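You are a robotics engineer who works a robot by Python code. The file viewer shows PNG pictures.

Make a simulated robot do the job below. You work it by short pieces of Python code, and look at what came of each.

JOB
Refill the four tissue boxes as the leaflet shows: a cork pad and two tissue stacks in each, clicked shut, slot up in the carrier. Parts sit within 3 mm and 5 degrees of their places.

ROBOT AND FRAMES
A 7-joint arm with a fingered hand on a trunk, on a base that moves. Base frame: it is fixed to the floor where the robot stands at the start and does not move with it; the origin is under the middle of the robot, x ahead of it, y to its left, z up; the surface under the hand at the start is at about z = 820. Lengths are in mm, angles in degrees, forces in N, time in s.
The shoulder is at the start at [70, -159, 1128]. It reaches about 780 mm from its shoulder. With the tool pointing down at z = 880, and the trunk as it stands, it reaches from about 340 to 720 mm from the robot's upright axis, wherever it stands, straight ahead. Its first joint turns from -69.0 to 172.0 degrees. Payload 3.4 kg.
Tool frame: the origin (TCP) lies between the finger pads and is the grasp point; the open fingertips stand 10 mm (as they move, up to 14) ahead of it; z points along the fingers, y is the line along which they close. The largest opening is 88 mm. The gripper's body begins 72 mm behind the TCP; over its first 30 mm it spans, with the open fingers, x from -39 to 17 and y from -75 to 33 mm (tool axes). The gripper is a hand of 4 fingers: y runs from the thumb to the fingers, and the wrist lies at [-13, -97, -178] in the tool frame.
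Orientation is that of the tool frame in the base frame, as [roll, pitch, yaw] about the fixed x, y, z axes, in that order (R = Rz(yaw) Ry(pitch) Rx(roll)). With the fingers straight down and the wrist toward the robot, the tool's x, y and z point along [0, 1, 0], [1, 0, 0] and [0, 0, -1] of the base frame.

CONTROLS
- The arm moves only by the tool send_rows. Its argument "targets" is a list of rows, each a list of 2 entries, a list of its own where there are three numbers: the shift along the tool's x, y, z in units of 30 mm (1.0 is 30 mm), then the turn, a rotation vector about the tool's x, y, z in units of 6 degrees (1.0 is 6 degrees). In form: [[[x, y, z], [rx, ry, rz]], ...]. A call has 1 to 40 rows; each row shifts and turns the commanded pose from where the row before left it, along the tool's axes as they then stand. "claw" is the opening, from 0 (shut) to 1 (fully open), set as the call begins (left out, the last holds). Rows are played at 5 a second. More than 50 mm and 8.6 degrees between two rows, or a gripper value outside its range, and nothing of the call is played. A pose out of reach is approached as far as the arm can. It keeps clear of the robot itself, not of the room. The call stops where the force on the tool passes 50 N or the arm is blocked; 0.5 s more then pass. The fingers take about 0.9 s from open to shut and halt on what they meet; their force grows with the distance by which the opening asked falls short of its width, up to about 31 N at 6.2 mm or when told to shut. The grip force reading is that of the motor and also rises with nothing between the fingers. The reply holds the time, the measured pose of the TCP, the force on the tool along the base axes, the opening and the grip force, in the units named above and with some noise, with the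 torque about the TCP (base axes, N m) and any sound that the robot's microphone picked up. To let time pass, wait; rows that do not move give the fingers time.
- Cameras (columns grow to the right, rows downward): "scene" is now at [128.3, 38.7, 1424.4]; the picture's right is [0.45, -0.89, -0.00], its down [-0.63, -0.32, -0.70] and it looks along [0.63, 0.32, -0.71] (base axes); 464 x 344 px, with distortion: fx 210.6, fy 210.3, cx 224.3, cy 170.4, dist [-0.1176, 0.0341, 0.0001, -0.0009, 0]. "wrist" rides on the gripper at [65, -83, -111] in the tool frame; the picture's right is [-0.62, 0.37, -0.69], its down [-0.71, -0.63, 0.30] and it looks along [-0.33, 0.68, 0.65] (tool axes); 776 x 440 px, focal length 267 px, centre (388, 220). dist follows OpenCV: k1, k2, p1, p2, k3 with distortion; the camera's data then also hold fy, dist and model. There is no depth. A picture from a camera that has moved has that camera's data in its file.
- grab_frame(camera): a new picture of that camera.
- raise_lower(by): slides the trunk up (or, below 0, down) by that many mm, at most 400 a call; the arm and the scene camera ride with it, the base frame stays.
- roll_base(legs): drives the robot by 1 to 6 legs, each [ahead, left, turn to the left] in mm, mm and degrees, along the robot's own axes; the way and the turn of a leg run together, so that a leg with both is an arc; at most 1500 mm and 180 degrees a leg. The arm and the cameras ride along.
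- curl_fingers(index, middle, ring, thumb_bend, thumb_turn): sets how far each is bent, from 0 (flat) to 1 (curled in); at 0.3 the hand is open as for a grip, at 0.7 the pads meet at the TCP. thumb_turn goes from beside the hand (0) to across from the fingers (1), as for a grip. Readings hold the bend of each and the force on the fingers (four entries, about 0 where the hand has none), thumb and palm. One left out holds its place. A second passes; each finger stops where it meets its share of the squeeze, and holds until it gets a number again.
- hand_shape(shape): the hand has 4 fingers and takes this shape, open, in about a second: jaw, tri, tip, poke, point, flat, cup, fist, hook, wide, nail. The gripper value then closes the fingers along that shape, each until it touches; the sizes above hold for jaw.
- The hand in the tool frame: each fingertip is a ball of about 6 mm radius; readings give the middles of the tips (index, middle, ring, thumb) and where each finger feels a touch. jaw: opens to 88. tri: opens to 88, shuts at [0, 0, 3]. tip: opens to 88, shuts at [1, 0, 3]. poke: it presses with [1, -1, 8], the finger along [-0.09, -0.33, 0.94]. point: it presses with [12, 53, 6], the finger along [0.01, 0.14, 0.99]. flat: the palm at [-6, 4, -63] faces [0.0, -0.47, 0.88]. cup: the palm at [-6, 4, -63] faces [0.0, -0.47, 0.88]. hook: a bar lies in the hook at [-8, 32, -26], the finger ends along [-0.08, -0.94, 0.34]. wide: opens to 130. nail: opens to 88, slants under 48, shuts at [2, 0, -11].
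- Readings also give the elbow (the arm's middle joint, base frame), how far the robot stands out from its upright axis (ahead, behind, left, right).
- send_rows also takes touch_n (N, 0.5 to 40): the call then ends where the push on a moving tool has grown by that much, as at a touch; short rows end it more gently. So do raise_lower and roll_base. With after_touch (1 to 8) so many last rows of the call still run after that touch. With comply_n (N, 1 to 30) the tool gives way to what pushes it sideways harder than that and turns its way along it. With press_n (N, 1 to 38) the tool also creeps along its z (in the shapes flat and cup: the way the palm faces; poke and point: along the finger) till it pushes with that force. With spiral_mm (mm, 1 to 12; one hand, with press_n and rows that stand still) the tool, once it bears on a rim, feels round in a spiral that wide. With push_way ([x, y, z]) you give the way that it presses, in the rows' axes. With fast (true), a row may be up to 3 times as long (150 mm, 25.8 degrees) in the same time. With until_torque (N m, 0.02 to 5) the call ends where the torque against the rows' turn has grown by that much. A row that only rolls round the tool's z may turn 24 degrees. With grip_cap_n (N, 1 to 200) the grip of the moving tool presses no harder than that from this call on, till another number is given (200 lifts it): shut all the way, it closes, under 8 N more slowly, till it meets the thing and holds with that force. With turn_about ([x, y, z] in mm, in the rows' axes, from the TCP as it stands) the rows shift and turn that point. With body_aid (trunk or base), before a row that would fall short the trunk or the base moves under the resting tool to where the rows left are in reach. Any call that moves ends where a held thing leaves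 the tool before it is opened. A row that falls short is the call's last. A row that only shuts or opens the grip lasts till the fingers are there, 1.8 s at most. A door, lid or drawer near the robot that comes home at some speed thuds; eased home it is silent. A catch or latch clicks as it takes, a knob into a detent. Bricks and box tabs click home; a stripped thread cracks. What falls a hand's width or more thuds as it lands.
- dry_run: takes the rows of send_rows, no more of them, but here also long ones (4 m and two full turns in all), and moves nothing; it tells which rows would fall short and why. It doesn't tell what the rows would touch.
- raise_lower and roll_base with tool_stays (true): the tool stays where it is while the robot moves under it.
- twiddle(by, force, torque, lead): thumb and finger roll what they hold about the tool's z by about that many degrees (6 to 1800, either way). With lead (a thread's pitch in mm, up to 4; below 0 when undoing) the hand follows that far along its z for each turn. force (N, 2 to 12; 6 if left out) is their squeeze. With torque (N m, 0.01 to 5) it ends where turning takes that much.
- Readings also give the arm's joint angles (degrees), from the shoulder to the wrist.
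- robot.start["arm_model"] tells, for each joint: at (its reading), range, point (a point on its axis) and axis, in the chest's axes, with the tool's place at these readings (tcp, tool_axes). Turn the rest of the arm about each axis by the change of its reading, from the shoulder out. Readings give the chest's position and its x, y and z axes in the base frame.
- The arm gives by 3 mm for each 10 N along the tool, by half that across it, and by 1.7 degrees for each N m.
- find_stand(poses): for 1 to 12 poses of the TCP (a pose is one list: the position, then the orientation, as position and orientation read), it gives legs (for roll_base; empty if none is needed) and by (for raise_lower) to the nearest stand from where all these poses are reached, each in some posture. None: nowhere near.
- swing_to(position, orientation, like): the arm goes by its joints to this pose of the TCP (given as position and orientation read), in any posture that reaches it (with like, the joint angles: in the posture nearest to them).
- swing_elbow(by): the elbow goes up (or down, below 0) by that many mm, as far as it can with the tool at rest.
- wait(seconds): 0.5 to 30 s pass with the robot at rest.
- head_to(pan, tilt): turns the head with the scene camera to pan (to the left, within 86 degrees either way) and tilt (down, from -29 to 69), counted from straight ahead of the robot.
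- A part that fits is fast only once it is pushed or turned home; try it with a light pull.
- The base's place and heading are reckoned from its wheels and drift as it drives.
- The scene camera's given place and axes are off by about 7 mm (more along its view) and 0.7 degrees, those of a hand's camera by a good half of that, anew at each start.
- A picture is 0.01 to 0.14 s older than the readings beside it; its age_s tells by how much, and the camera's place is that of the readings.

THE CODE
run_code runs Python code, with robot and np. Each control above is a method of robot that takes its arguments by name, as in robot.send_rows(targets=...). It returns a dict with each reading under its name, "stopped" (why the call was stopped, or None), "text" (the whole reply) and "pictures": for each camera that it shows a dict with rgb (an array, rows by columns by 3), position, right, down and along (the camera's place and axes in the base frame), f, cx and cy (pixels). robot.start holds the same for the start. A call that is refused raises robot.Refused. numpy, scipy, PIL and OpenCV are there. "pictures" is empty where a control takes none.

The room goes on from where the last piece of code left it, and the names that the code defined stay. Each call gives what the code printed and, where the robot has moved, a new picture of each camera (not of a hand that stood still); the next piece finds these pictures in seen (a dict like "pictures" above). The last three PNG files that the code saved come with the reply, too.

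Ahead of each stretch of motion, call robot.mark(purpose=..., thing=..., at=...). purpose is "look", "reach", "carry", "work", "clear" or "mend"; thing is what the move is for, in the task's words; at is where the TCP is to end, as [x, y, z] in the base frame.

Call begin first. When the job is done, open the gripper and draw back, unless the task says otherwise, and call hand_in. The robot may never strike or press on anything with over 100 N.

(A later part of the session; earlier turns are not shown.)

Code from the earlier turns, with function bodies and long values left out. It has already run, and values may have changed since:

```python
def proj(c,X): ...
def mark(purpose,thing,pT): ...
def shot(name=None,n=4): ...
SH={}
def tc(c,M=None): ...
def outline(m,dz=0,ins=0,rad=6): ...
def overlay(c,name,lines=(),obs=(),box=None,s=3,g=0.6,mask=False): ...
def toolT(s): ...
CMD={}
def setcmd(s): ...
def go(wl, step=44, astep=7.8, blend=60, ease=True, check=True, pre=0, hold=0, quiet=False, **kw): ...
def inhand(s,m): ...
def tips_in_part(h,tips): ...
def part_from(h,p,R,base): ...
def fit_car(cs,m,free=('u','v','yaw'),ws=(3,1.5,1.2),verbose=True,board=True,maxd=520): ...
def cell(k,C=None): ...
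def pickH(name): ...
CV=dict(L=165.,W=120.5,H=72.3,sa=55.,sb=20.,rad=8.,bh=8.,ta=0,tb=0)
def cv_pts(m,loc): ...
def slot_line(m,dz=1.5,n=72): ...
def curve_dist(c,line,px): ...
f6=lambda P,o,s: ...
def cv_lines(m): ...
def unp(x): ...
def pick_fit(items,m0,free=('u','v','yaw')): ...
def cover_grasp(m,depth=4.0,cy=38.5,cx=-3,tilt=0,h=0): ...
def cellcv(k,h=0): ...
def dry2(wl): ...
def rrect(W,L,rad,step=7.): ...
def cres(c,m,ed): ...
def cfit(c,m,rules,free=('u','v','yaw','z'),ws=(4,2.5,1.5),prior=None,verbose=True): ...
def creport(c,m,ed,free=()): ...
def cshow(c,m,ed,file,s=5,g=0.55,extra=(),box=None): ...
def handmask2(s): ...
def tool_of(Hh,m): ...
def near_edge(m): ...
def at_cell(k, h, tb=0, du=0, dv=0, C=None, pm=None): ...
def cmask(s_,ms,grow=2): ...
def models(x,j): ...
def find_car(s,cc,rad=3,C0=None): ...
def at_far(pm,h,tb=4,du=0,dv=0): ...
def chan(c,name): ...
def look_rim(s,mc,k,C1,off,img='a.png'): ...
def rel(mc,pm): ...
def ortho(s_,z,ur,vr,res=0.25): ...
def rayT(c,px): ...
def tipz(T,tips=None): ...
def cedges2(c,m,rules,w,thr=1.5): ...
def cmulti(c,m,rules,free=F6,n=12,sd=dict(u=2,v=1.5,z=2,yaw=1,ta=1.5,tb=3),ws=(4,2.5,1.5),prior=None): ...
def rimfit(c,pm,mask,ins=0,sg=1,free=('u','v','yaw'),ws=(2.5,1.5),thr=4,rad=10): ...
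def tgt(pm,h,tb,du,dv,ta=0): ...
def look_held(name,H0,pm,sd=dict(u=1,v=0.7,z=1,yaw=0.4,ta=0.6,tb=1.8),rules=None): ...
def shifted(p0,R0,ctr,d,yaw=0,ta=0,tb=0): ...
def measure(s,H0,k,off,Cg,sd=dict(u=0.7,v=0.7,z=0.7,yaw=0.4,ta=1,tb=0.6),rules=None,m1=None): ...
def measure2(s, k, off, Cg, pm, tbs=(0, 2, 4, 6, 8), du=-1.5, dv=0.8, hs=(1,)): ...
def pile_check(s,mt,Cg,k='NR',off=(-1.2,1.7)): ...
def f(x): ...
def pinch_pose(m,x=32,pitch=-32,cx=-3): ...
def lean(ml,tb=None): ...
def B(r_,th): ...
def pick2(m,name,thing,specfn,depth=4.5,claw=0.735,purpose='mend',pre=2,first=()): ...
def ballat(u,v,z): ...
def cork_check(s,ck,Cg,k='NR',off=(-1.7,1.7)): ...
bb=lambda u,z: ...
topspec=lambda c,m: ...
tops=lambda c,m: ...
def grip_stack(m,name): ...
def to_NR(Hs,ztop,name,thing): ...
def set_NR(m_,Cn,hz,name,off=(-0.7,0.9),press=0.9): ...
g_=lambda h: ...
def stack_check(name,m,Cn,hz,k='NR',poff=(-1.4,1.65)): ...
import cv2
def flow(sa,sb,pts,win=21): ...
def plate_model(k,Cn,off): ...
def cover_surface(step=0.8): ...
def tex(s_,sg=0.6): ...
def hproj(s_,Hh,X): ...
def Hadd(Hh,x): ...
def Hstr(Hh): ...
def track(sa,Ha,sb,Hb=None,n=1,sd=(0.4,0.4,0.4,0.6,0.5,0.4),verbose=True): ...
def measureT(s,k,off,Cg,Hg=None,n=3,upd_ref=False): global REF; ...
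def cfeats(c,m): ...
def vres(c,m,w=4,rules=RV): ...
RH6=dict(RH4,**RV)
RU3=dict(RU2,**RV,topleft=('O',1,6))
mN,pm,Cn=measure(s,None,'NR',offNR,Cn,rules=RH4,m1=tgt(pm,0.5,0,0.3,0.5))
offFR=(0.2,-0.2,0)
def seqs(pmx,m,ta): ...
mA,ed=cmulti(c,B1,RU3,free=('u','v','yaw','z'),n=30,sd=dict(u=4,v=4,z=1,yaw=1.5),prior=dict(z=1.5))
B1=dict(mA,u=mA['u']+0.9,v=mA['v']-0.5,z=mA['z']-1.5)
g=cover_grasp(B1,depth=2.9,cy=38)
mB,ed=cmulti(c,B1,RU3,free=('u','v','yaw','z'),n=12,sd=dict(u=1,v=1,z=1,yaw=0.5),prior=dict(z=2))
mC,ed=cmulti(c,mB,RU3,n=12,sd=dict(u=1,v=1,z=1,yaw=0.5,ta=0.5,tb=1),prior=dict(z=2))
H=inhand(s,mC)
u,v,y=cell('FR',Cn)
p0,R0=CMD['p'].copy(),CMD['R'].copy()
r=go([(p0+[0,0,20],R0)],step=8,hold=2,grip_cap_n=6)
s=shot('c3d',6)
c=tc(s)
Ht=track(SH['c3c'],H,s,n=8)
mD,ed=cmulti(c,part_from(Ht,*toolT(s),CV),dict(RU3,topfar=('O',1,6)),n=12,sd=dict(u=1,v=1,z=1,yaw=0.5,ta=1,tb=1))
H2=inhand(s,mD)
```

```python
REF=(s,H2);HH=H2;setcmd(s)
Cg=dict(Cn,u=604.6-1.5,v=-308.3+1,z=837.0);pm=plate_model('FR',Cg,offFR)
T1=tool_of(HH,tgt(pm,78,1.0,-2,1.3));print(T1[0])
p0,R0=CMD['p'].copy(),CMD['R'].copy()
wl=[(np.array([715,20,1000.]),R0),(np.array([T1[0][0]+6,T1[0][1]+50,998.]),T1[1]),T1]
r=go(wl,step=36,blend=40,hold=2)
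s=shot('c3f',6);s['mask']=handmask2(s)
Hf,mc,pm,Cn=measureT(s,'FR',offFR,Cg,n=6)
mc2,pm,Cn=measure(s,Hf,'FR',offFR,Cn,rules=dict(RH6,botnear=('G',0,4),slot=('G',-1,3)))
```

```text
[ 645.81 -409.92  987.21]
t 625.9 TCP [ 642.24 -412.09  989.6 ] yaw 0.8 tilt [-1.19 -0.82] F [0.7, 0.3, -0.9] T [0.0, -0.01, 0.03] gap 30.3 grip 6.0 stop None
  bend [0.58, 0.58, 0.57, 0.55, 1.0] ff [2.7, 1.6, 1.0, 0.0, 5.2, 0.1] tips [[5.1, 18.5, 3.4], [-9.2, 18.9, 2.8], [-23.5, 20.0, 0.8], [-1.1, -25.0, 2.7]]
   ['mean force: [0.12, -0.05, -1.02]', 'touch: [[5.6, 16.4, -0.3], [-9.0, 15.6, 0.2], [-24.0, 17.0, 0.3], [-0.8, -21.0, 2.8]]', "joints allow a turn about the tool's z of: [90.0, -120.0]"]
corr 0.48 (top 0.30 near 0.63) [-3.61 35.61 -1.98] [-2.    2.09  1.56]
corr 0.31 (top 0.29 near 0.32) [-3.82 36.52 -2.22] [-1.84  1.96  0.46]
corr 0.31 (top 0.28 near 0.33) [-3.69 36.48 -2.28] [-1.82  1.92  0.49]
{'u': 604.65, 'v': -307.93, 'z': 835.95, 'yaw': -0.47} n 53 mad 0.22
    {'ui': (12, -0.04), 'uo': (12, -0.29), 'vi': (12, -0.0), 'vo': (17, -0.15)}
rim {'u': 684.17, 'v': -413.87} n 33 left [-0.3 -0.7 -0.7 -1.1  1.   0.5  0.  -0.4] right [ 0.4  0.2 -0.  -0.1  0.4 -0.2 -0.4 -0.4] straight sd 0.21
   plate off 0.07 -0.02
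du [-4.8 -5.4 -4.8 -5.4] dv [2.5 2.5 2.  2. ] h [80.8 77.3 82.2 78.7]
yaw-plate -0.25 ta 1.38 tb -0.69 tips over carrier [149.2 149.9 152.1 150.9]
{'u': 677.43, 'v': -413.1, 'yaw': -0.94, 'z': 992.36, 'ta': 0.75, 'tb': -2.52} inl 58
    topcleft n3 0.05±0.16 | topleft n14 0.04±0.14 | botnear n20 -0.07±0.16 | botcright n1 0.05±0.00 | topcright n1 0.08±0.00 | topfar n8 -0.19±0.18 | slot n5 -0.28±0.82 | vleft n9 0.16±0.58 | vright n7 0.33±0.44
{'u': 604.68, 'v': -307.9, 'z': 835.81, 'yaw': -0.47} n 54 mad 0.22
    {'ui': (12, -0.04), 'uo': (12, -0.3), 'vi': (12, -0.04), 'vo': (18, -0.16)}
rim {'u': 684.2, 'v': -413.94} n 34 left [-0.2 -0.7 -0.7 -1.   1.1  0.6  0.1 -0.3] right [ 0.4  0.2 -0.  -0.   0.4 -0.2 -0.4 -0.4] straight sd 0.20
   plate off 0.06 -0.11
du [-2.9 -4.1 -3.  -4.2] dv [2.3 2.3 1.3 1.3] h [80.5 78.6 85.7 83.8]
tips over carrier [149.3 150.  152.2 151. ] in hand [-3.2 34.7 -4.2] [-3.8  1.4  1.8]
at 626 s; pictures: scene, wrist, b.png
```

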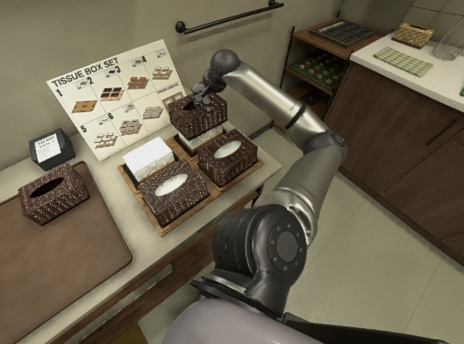

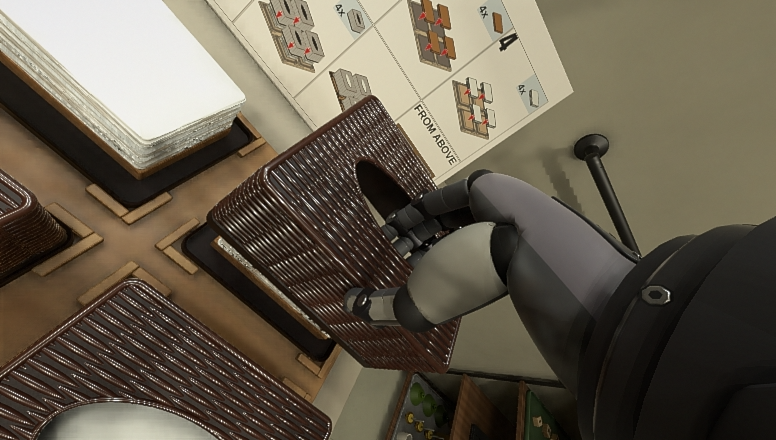

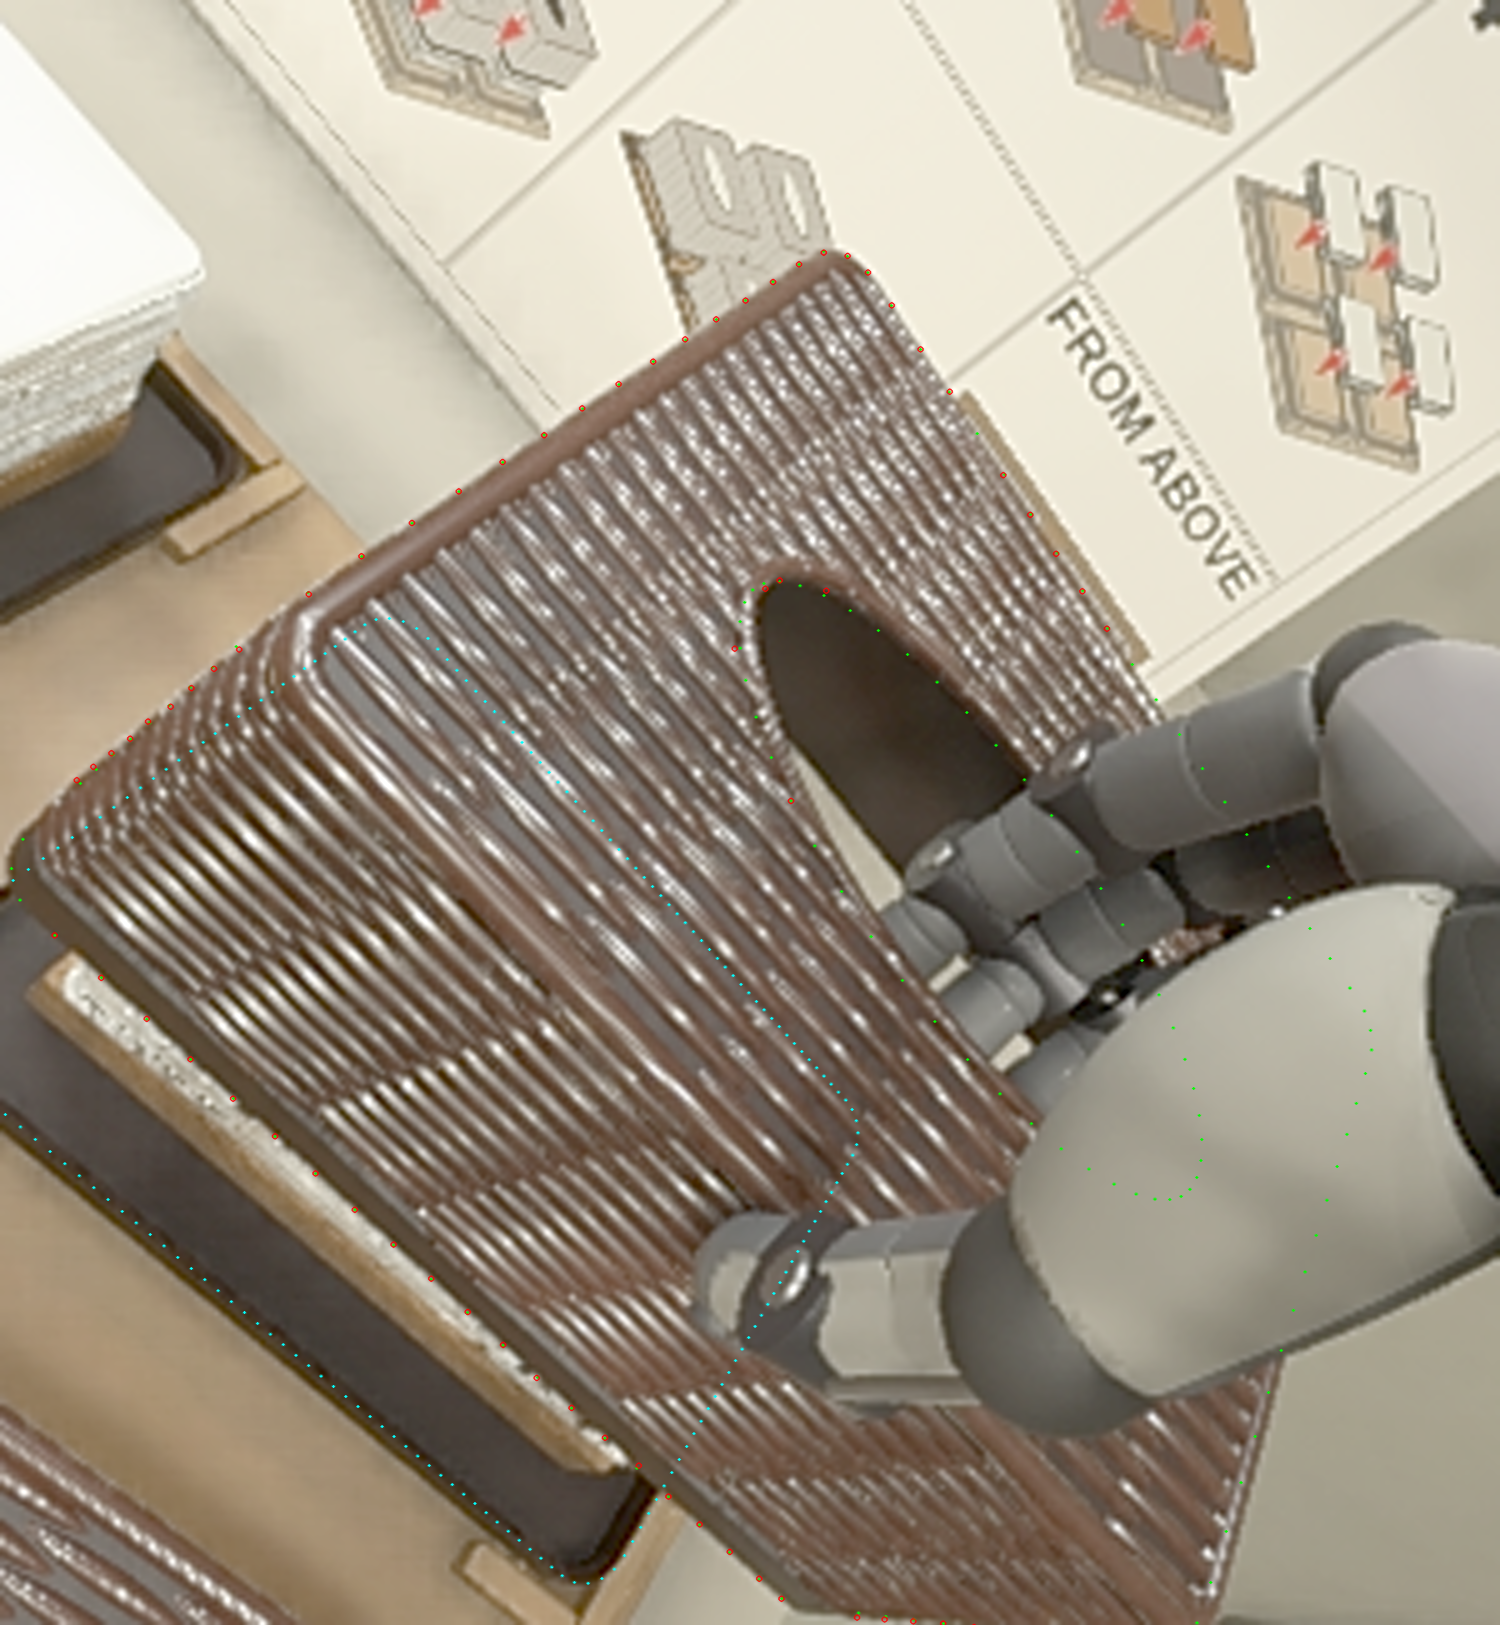

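```python
RH7=dict(RH6,botnear=('G',1,4),botcnear=('G',1,3),slot=('G',-1,3))
mc3,pm,Cn=measure(s,None,'FR',offFR,Cn,rules=RH7,m1=mc2,sd=dict(u=1,v=0.8,z=1,yaw=0.4,ta=1,tb=1.2))
Ht=track(REF[0],REF[1],s,inhand(s,mc3),n=12)
```

```text
{'u': 679.38, 'v': -413.29, 'yaw': -0.79, 'z': 993.12, 'ta': 1.04, 'tb': -0.33} inl 64
    topcleft n3 -0.08±0.08 | topleft n14 0.06±0.13 | botcnear n2 0.30±0.00 | botnear n19 -0.11±0.10 | botcright n1 0.07±0.00 | topcright n1 -0.18±0.00 | topright n1 0.05±0.00 | topfar n8 -0.11±0.13 | slot n16 -0.21±0.77 | vleft n9 -0.09±0.26 | vright n6 0.59±0.24
{'u': 604.67, 'v': -307.91, 'z': 835.83, 'yaw': -0.47} n 53 mad 0.21
    {'ui': (11, -0.01), 'uo': (12, -0.3), 'vi': (12, -0.04), 'vo': (18, -0.16)}
rim {'u': 684.2, 'v': -413.93} n 34 left [-0.2 -0.7 -0.7 -1.   1.1  0.6  0.1 -0.3] right [ 0.4  0.2 -0.  -0.1  0.4 -0.2 -0.4 -0.4] straight sd 0.20
   plate off 0.07 -0.11
du [-4.1 -4.9 -4.1 -4.9] dv [2.4 2.4 1.7 1.8] h [83.8 81.1 84.5 81.8]
tips over carrier [149.3 150.  152.2 151. ] in hand [-3.4 36.7 -5. ] [-1.6  1.8  1.6]
corr 0.70 (top 0.63 near 0.76) [-2.29 36.61 -5.21] [-1.6   1.98  1.64]
corr 0.70 (top 0.63 near 0.76) [-2.36 36.6  -5.23] [-1.6   1.97  1.65]
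corr 0.70 (top 0.63 near 0.76) [-2.49 36.58 -5.26] [-1.61  1.93  1.67]
at 626 s; pictures: b.png
```

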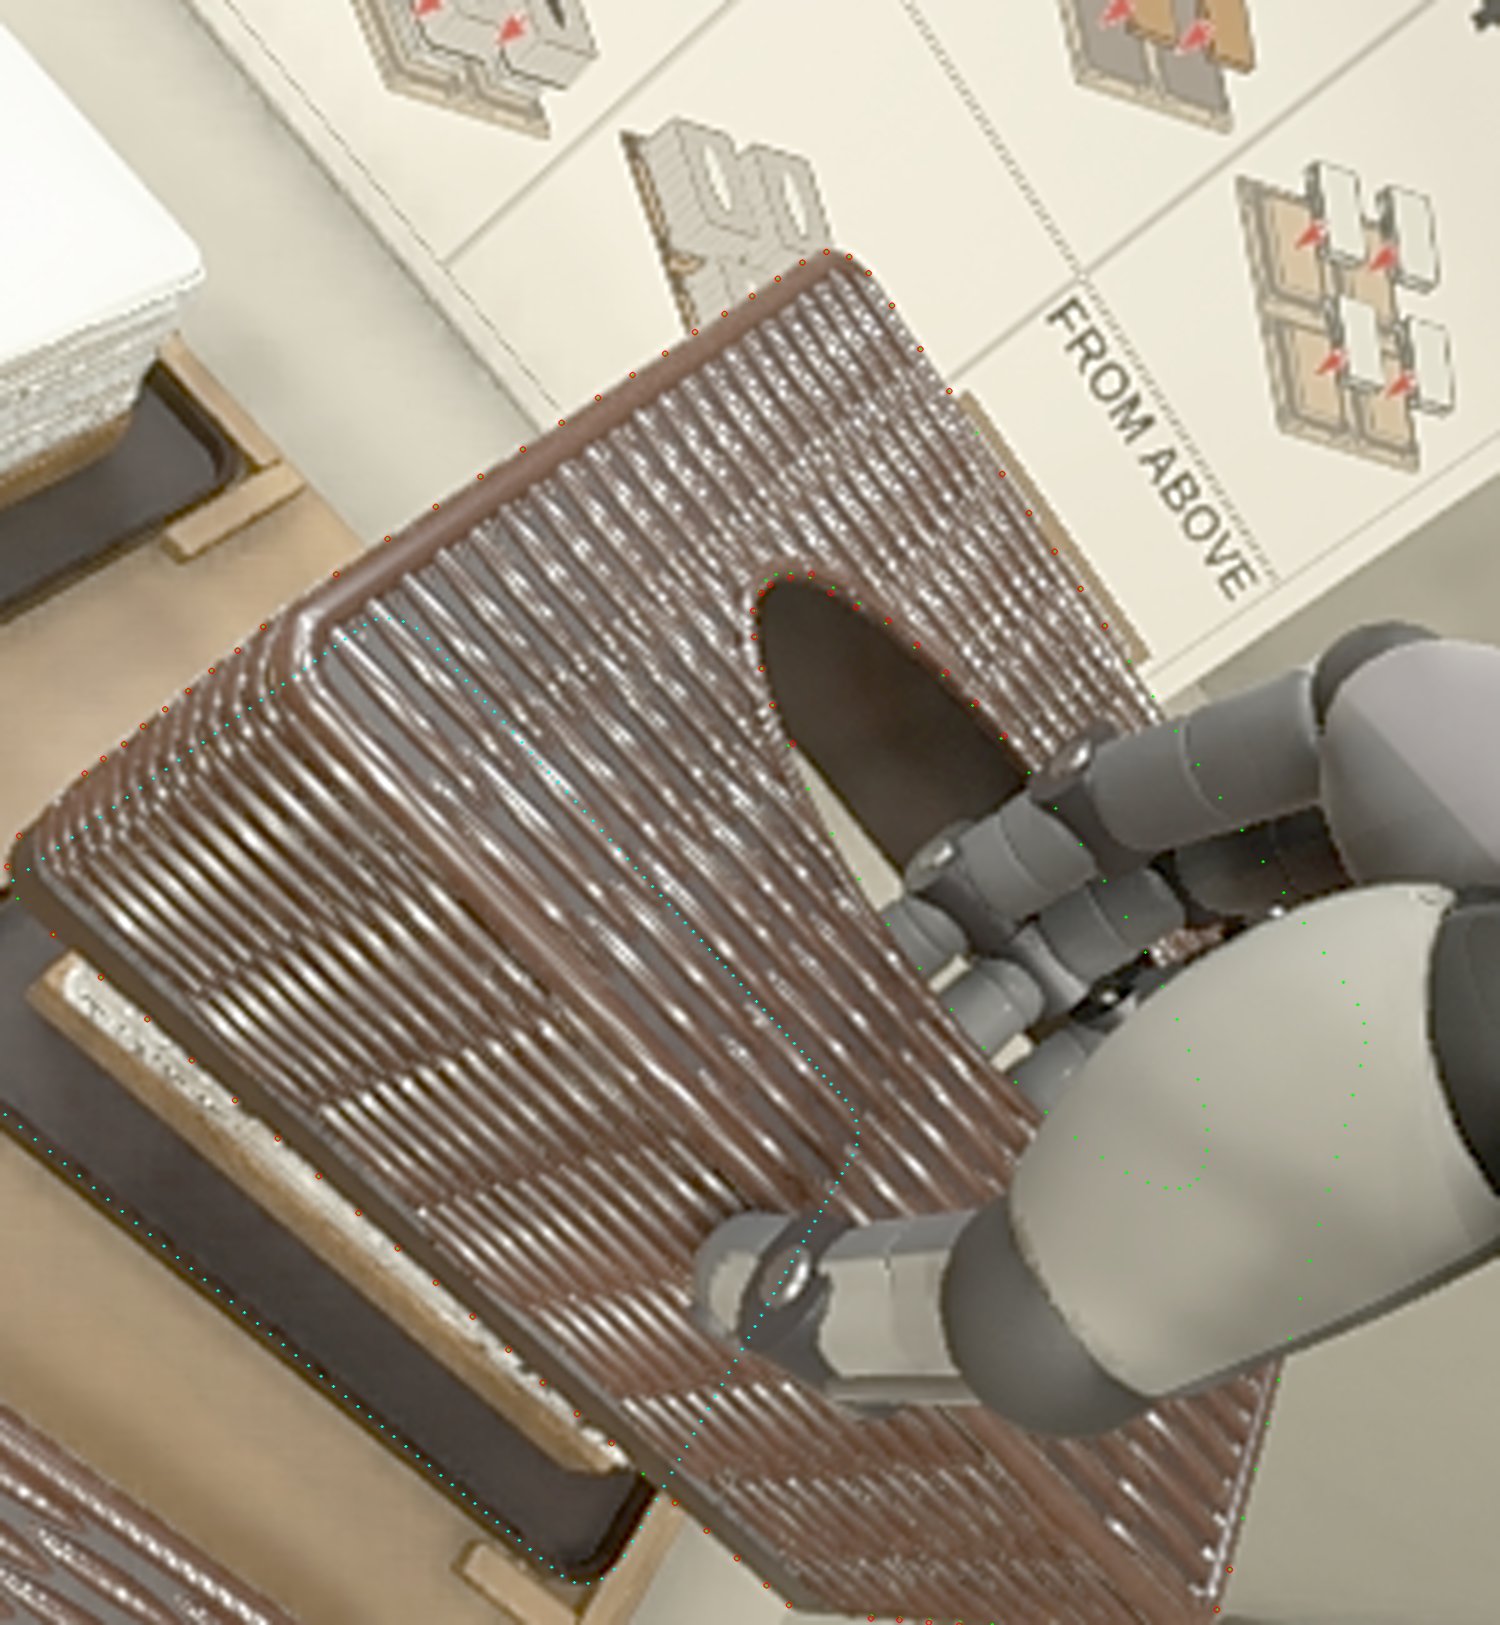

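```python
offFR=(0.1,-0.1,0.0);pm=plate_model('FR',Cn,offFR)
Hf=Hadd(inhand(s,mc3),np.array([0.2,-0.2,0.1,-0.3,0,0]));REF=(s,inhand(s,mc3));setcmd(s)
Ta=tool_of(Hf,tgt(pm,68,2.5,-4,2.0,1.0));Tb=tool_of(Hf,tgt(pm,40,4.5,-4.5,2.8,2));Tc=tool_of(Hf,tgt(pm,16,6.3,-5,3.3,3.2))
r=go([Ta,Tb,Tc],step=10,blend=5,hold=2)
s=shot('c3g',6);s['mask']=handmask2(s)
Hg,mc,pm,Cn=measureT(s,'FR',offFR,Cn,n=8)
mc2,pm,Cn=measure(s,Hg,'FR',offFR,Cn,rules=RH6)
```

```text
t 628.0 TCP [ 651.65 -412.95  932.7 ] yaw 1.0 tilt [-8.49  1.27] F [0.5, 0.2, -2.2] T [-0.04, 0.03, 0.02] gap 29.8 grip 5.3 stop None
  bend [0.58, 0.58, 0.57, 0.55, 1.0] ff [3.0, 1.5, 1.0, 0.0, 5.4, 0.0] tips [[5.1, 18.5, 3.4], [-9.2, 18.9, 2.8], [-23.5, 20.0, 0.8], [-0.7, -24.8, 3.4]]
   ['mean force: [0.46, 0.15, -1.49]', 'touch: [[5.4, 16.9, -1.4], [-8.6, 16.0, -0.4], [-23.7, 17.7, -0.2], [-0.8, -20.2, 2.6]]', "joints allow a turn about the tool's z of: [160.0, -100.0]"]
corr 0.84 (top 0.85 near 0.84) [-3.26 36.77 -5.13] [-1.99  1.96  1.8 ]
corr 0.84 (top 0.85 near 0.84) [-3.27 36.77 -5.13] [-1.99  1.96  1.8 ]
corr 0.84 (top 0.85 near 0.84) [-3.27 36.77 -5.13] [-1.99  1.96  1.8 ]
{'u': 604.72, 'v': -306.55, 'z': 836.92, 'yaw': -0.43} n 50 mad 0.28
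    {'ui': (14, -0.05), 'uo': (12, -0.29), 'vi': (8, 0.42), 'vo': (16, -0.1)}
rim {'u': 682.73, 'v': -413.62} n 26 left [-0.2 -0.  -0.   0.1 -0.1  0. ] right [] straight sd 0.35
   plate off -1.52 -1.2
du [-3.2 -4.9 -4.  -5.7] dv [4.4 4.6 3.8 4.1] h [33.7 25.3 20.2 11.8]
yaw-plate -0.46 ta 3.33 tb 6.57 tips over carrier [91.1 91.3 92.7 97.3]
code320:8: RuntimeWarning: invalid value encountered in sqrt
  e=d/D;pp=np.array([-e[1],e[0]])*sy;k=pp*np.sqrt(1-(rr/D)**2)-e*rr/D
{'u': 688.2, 'v': -413.11, 'yaw': -0.92, 'z': 933.77, 'ta': 3.33, 'tb': 6.41} inl 68
    topcleft n3 0.02±0.12 | topleft n14 -0.02±0.14 | botcnear n1 -0.02±0.00 | botnear n19 -0.10±0.06 | topcright n1 0.16±0.00 | topfar n9 -0.18±0.20 | slot n4 0.12±0.15 | vleft n9 0.10±0.15 | vright n9 0.11±0.10
{'u': 604.72, 'v': -306.57, 'z': 836.95, 'yaw': -0.43} n 51 mad 0.26
    {'ui': (14, -0.03), 'uo': (12, -0.29), 'vi': (8, 0.43), 'vo': (17, -0.1)}
rim {'u': 682.72, 'v': -413.57} n 26 left [-0.2 -0.1 -0.1  0.1 -0.1 -0.   0.2] right [] straight sd 0.08
   plate off -1.52 -1.14
du [-3.4 -5.1 -4.1 -5.8] dv [4.1 4.4 3.5 3.8] h [33.8 25.3 20.5 12.1]
tips over carrier [91.  91.2 92.6 97.2] in hand [-3.5 36.3 -5.3] [-2.2  2.   1.8]
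at 628 s; pictures: scene, wrist, b.png
```

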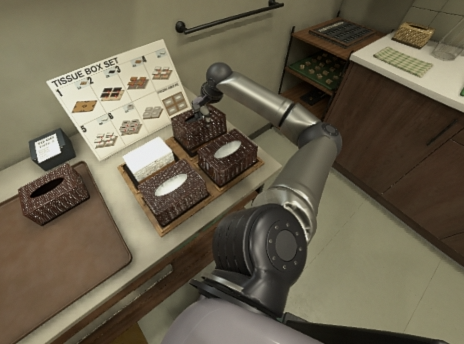

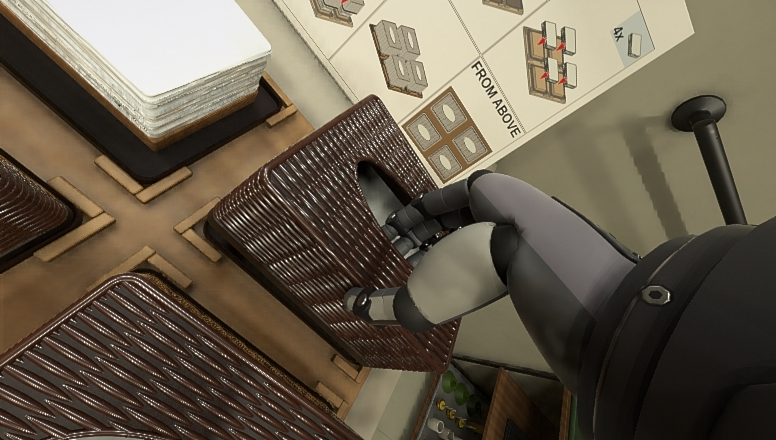

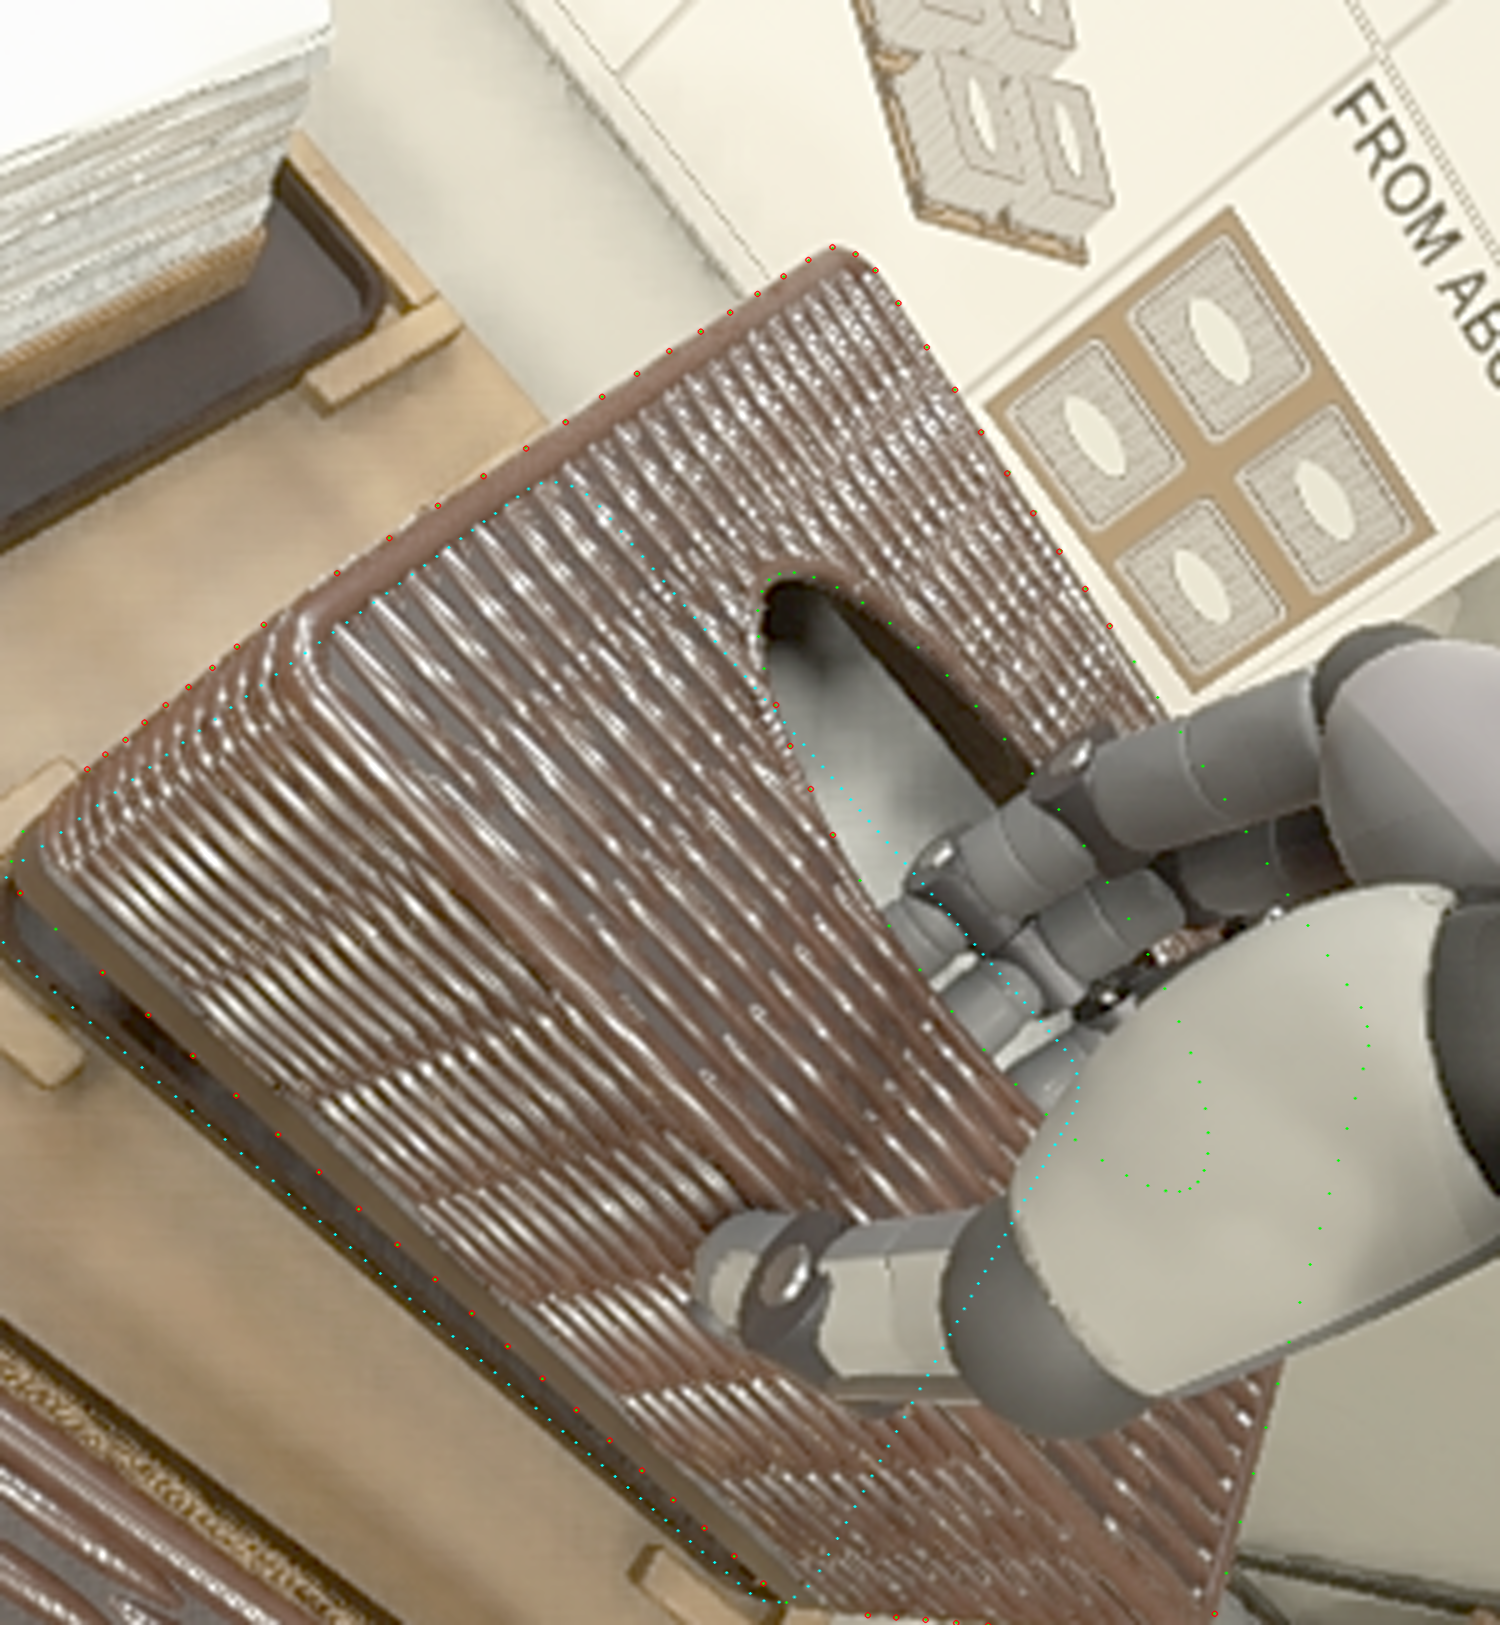

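```python
CLOSED={'NR':(-0.9,1.6),'NL':(0.9,-0.5)}
def closed_models(Cg):
    out=[]
    for k,o in CLOSED.items():
        u,v,y=cell(k,Cg);out.append(dict(CV,u=u+o[0],v=v+o[1],z=Cg['z']+73.5,yaw=y,L=161,W=116,Lb=171,Wb=127,H=73.5))
    return out
def cmask(s_,ms,grow=2,closed=True):
    c_=tc(s_);mk=s_['mask'].copy()
    for j,m_ in enumerate(list(ms)+(closed_models(CMK[0]) if closed else [])):
        X=np.concatenate(cv_lines(m_)[:2]);X=X[(X-c_['position'])@c_['along']>15]
        if len(X)<3: continue
        q=proj(c_,X).clip(-3000,3000);k_=np.zeros((440,776),np.uint8);cv2.fillConvexPoly(k_,cv2.convexHull(np.int32(q.round())),1)
        g_=grow if j<len(ms) else 2
        mk|=cv2.dilate(k_,np.ones((2*g_+1,2*g_+1),np.uint8))
    return dict(c_,mask=mk)
CMK=[Cn]
for k_,Hk,fn in [('c3f',inhand(SH['c3f'],mc3),'a.png'),('c3g',inhand(s,mc2),'b.png')]:
    s_=SH[k_];c_=tc(s_);cc=cmask(s_,[part_from(Hk,*toolT(s_),CV)],1)
    out=fit_car(cc,Cn,free=('u','v','z','yaw'),ws=(3,2,1.2,1.0),board=False);C_=out[0]
    p_,px=rimfit(c_,plate_model('FR',C_,offFR),cc['mask'],ws=(3.5,2,1.2))
    u,v,y=cell('FR',C_);print(k_,len(px),round(p_['u']-u,2),round(p_['v']-v,2),round(p_['yaw']-y,2))
    overlay(c_,fn,[outline(plate_model('FR',C_,offFR),rad=10)],[(c_,0,px)],s=6,g=0.5,box=(140,180,380,420))
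```

```text
{'u': 604.5, 'v': -307.97, 'z': 835.92, 'yaw': -0.39} n 42 mad 0.16
    {'ui': (8, 0.14), 'uo': (10, -0.32), 'vi': (8, 0.04), 'vo': (16, -0.06)}
rim {'u': 681.93, 'v': -414.38, 'yaw': -0.55} n 32 left [ 0.   0.1 -0.1 -0.1  0.  -0.3 -0.2 -0. ] right [ 0.7 -0.7] straight sd 0.20
c3f 32 -2.16 -0.59 -0.16
{'u': 604.58, 'v': -306.73, 'z': 837.51, 'yaw': -0.43} n 37 mad 0.23
    {'ui': (8, 0.22), 'uo': (12, -0.28), 'vi': (4, 0.39), 'vo': (13, -0.03)}
rim {'u': 682.6, 'v': -413.64, 'yaw': -0.51} n 25 left [-0.1  0.   0.1  0.1 -0.1  0. ] right [] straight sd 0.04
c3g 25 -1.51 -1.04 -0.08
at 628 s; pictures: a.png, b.png
```

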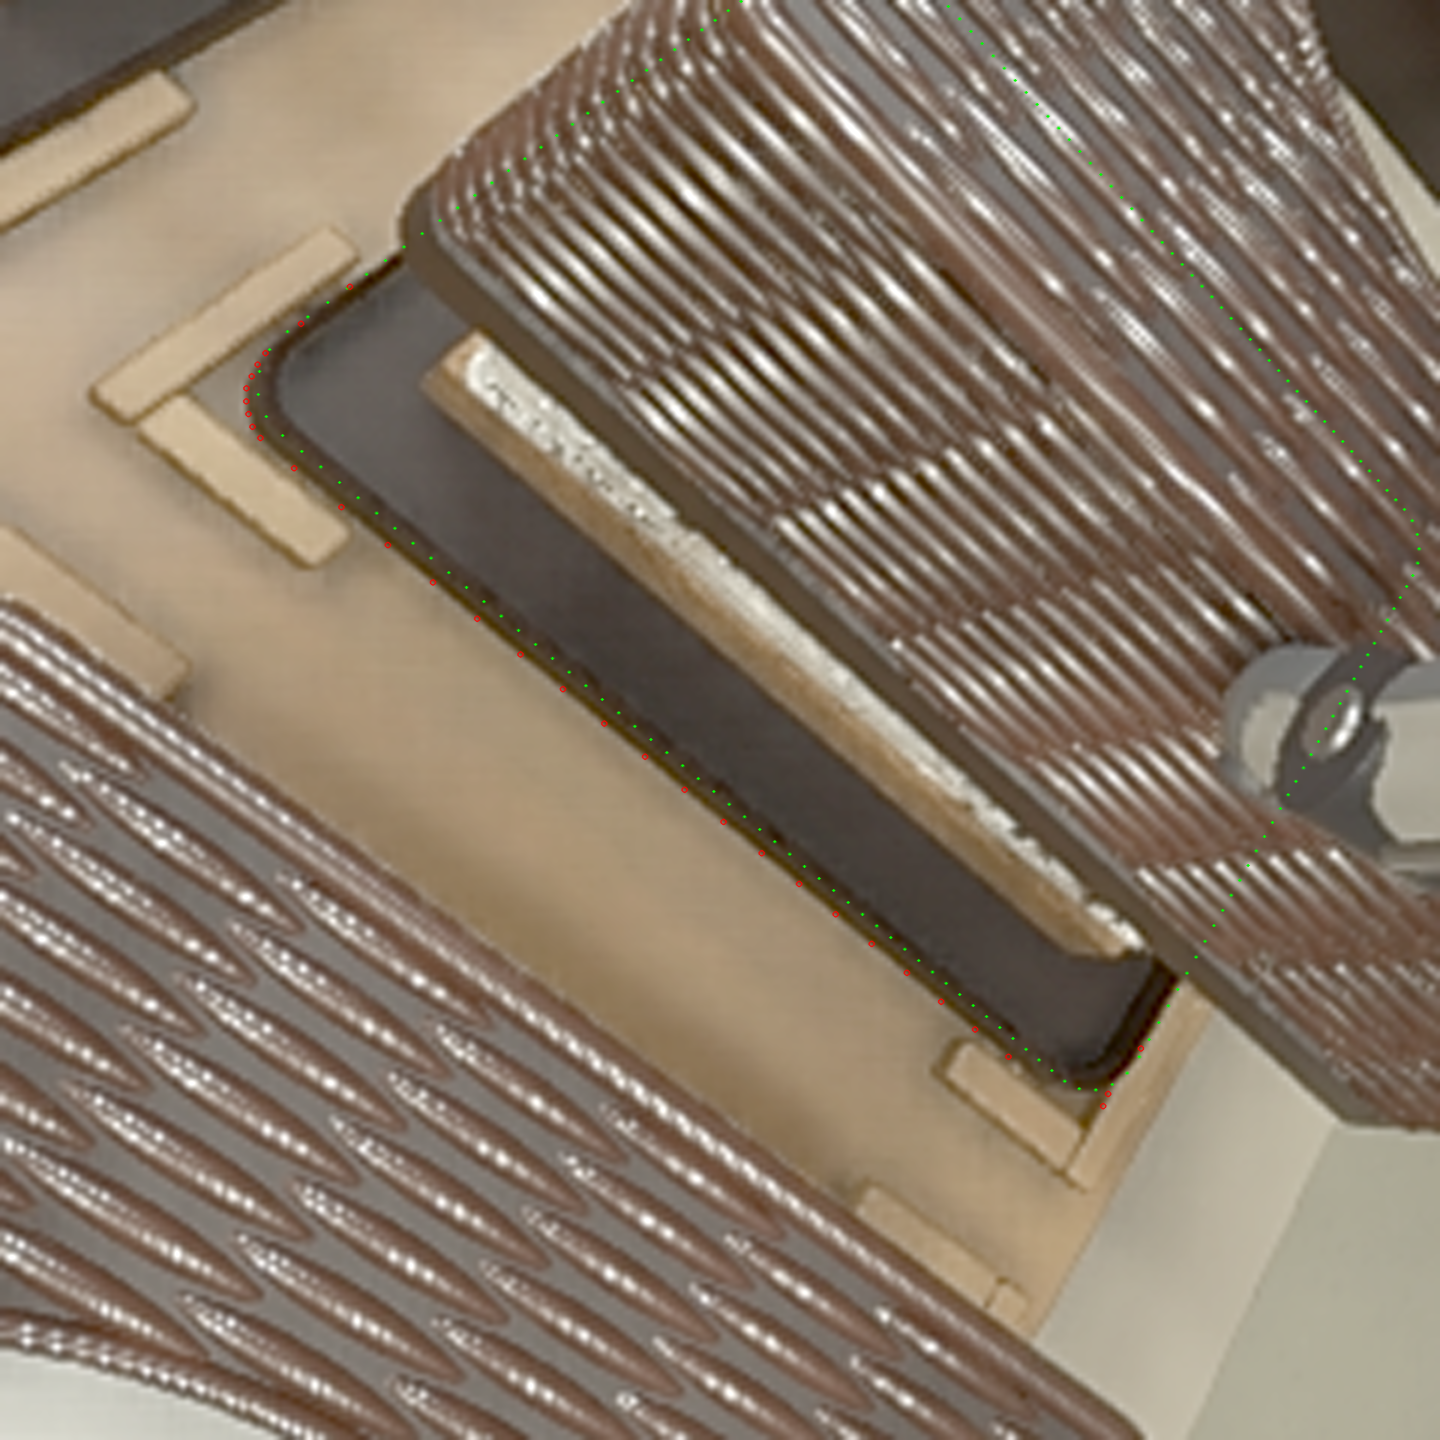

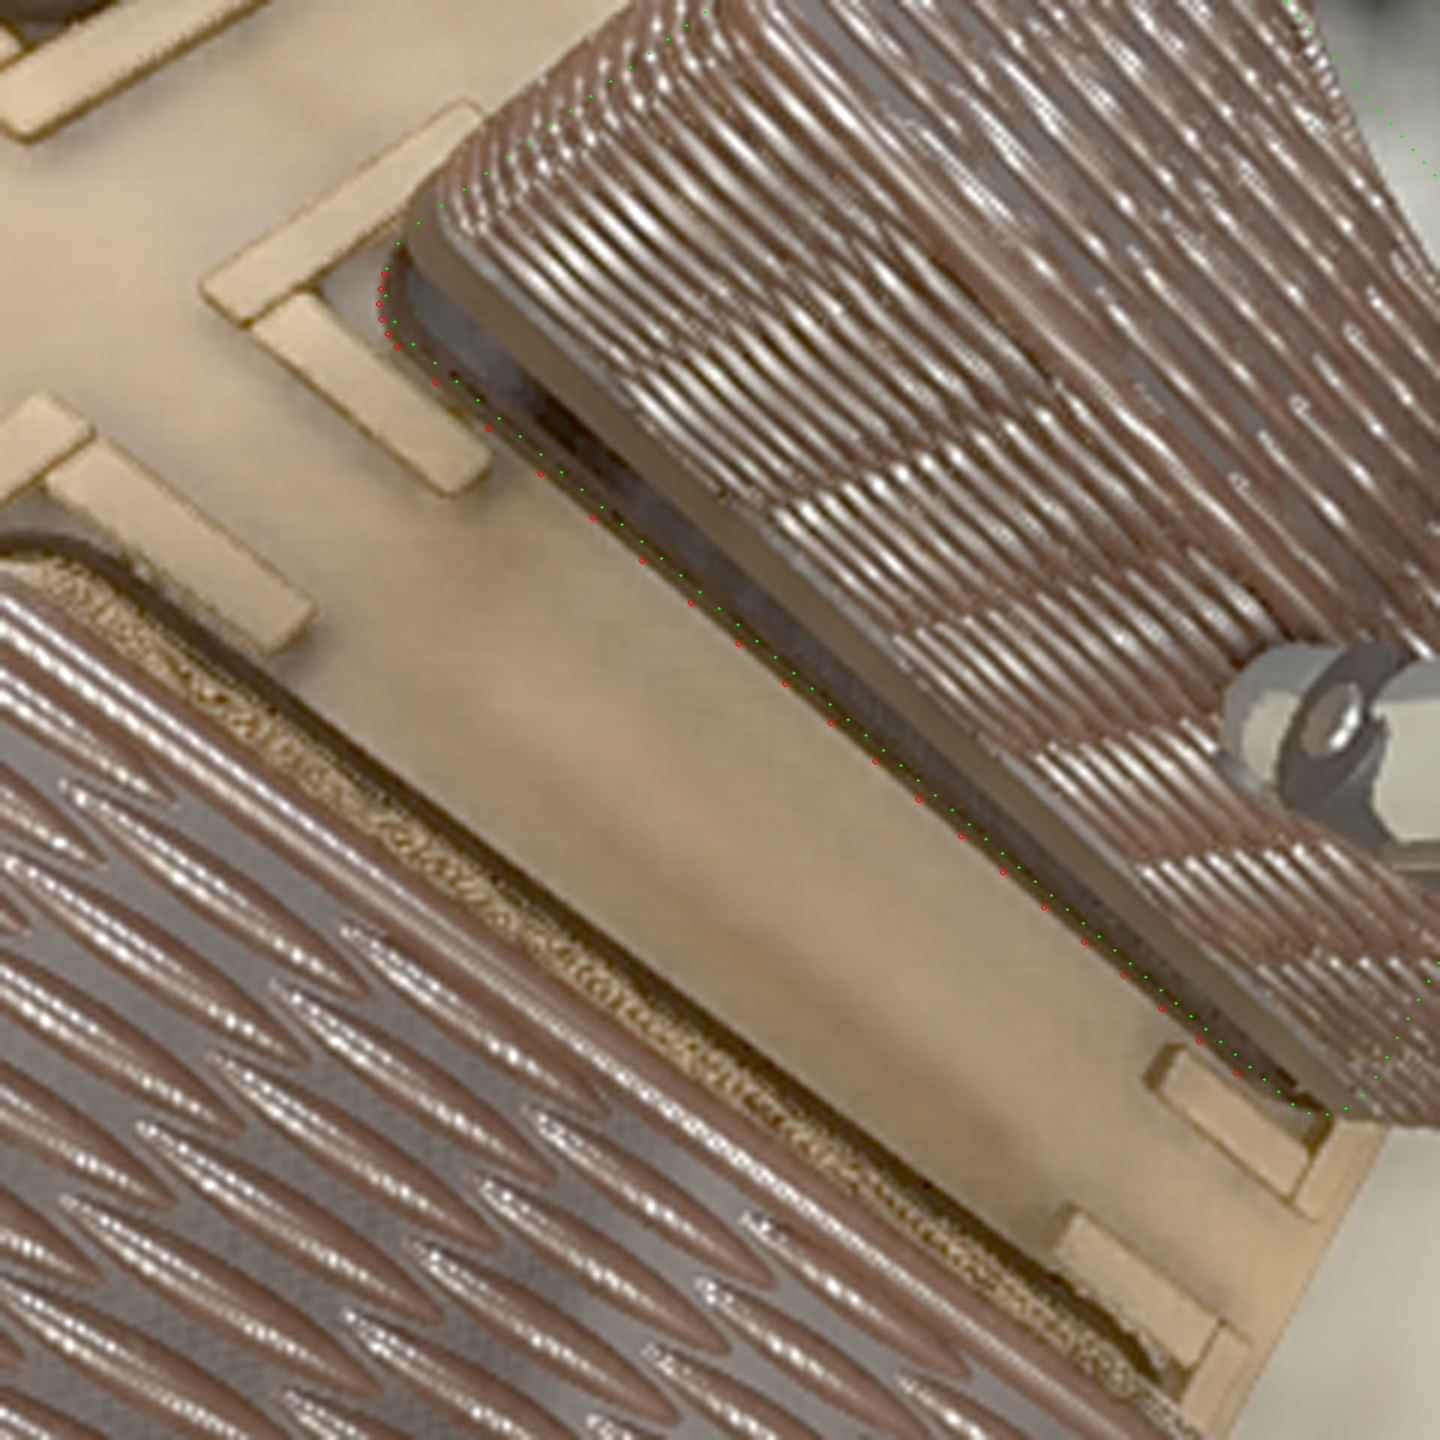

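```python
offFR=(-1.55,-0.7,-0.1);Cn=dict(C_,z=837.2,v=-306.65);pm=plate_model('FR',Cn,offFR);CMK=[Cn]
HE=Hadd(inhand(s,mc2),np.array([0.1,0.2,0.1,0.1,0,0]));REF=(s,HE);setcmd(s);rel(part_from(HE,*toolT(s),CV),pm)
W_=[tool_of(HE,tgt(pm,h,tb,du,dv,ta)) for h,tb,du,dv,ta in [(13.5,6.4,-4.5,3.6,2.9),(9.6,6.3,-4.5,3.6,2.8),(9.5,6.3,-4.5,-0.3,2.8),(4.8,6.2,-4.0,-0.1,-0.1)]]
r=go(W_,step=2.8,astep=1.2,blend=0.6,hold=2)
s=shot('c3h',6);s['mask']=handmask2(s)
Hh,mc,pm,Cn=measureT(s,'FR',offFR,Cn,n=6)
mc2,pm,Cn=measure(s,Hh,'FR',offFR,Cn,rules=RH6)
```

```text
du [-1.7 -3.2 -2.5 -3.9] dv [4.8 5.1 4.4 4.7] h [33.5 25.1 20.1 11.6]
t 630.2 TCP [ 650.46 -413.14  921.5 ] yaw 1.1 tilt [-8.03 -1.87] F [0.6, 0.6, -1.3] T [-0.01, 0.08, -0.02] gap 30.7 grip 5.4 stop None
  bend [0.58, 0.58, 0.57, 0.55, 1.0] ff [2.7, 1.5, 1.2, 0.0, 5.2, 0.0] tips [[5.1, 18.5, 3.4], [-9.2, 18.9, 2.8], [-23.5, 20.0, 0.8], [0.1, -25.0, 2.7]]
   ['mean force: [-0.77, 0.21, -1.05]', 'touch: [[5.1, 16.4, -1.2], [-10.5, 16.3, 0.1], [-24.5, 17.3, -0.6], [-0.6, -19.6, 2.4]]', "joints allow a turn about the tool's z of: [160.0, -100.0]"]
corr 0.84 (top 0.87 near 0.81) [-3.9  36.7  -5.12] [-1.66  2.86  1.88]
corr 0.84 (top 0.87 near 0.81) [-3.91 36.7  -5.12] [-1.66  2.86  1.88]
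corr 0.84 (top 0.87 near 0.81) [-3.82 36.69 -5.15] [-1.66  2.83  1.89]
{'u': 605.3, 'v': -308.61, 'z': 836.99, 'yaw': -0.52} n 42 mad 0.23
    {'ui': (6, 0.21), 'uo': (12, -0.22), 'vi': (8, 0.28), 'vo': (16, 0.09)}
rim {'u': 682.82, 'v': -415.29} n 11 left [-0.  -0.   0.   0.2 -0.1 -0.1  0. ] right [] straight sd 0.05
   plate off -1.85 -0.7
du [-3.1 -3.8 -3.9 -4.5] dv [1.3 1.3 1.  1. ] h [18.2 15.8  4.9  2.5]
yaw-plate -0.20 ta 0.97 tb 6.44 tips over carrier [78.2 79.2 81.4 85.2]
{'u': 687.57, 'v': -415.16, 'yaw': -0.84, 'z': 921.62, 'ta': 0.81, 'tb': 6.28} inl 60
    topcleft n3 0.02±0.07 | topleft n11 -0.04±0.05 | botcnear n3 0.23±0.37 | botnear n20 -0.06±0.14 | topfar n9 -0.08±0.10 | slot n7 0.31±0.58 | vleft n5 0.08±0.47 | vright n9 0.17±0.23
{'u': 605.3, 'v': -308.61, 'z': 836.99, 'yaw': -0.52} n 42 mad 0.23
    {'ui': (6, 0.21), 'uo': (12, -0.22), 'vi': (8, 0.28), 'vo': (16, 0.09)}
rim {'u': 682.83, 'v': -415.26} n 19 left [-0.1 -0.  -0.   0.2 -0.1 -0.1 -0.1  0.1] right [] straight sd 0.05
   plate off -1.83 -0.66
du [-3.2 -3.9 -3.9 -4.6] dv [1.5 1.5 1.1 1.1] h [18.1 16.1  5.1  3.1]
tips over carrier [78.2 79.2 81.4 85.2] in hand [-3.6 36.4 -5.4] [-1.8  2.7  1.9]
at 630 s; pictures: scene, wrist, b.png
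```

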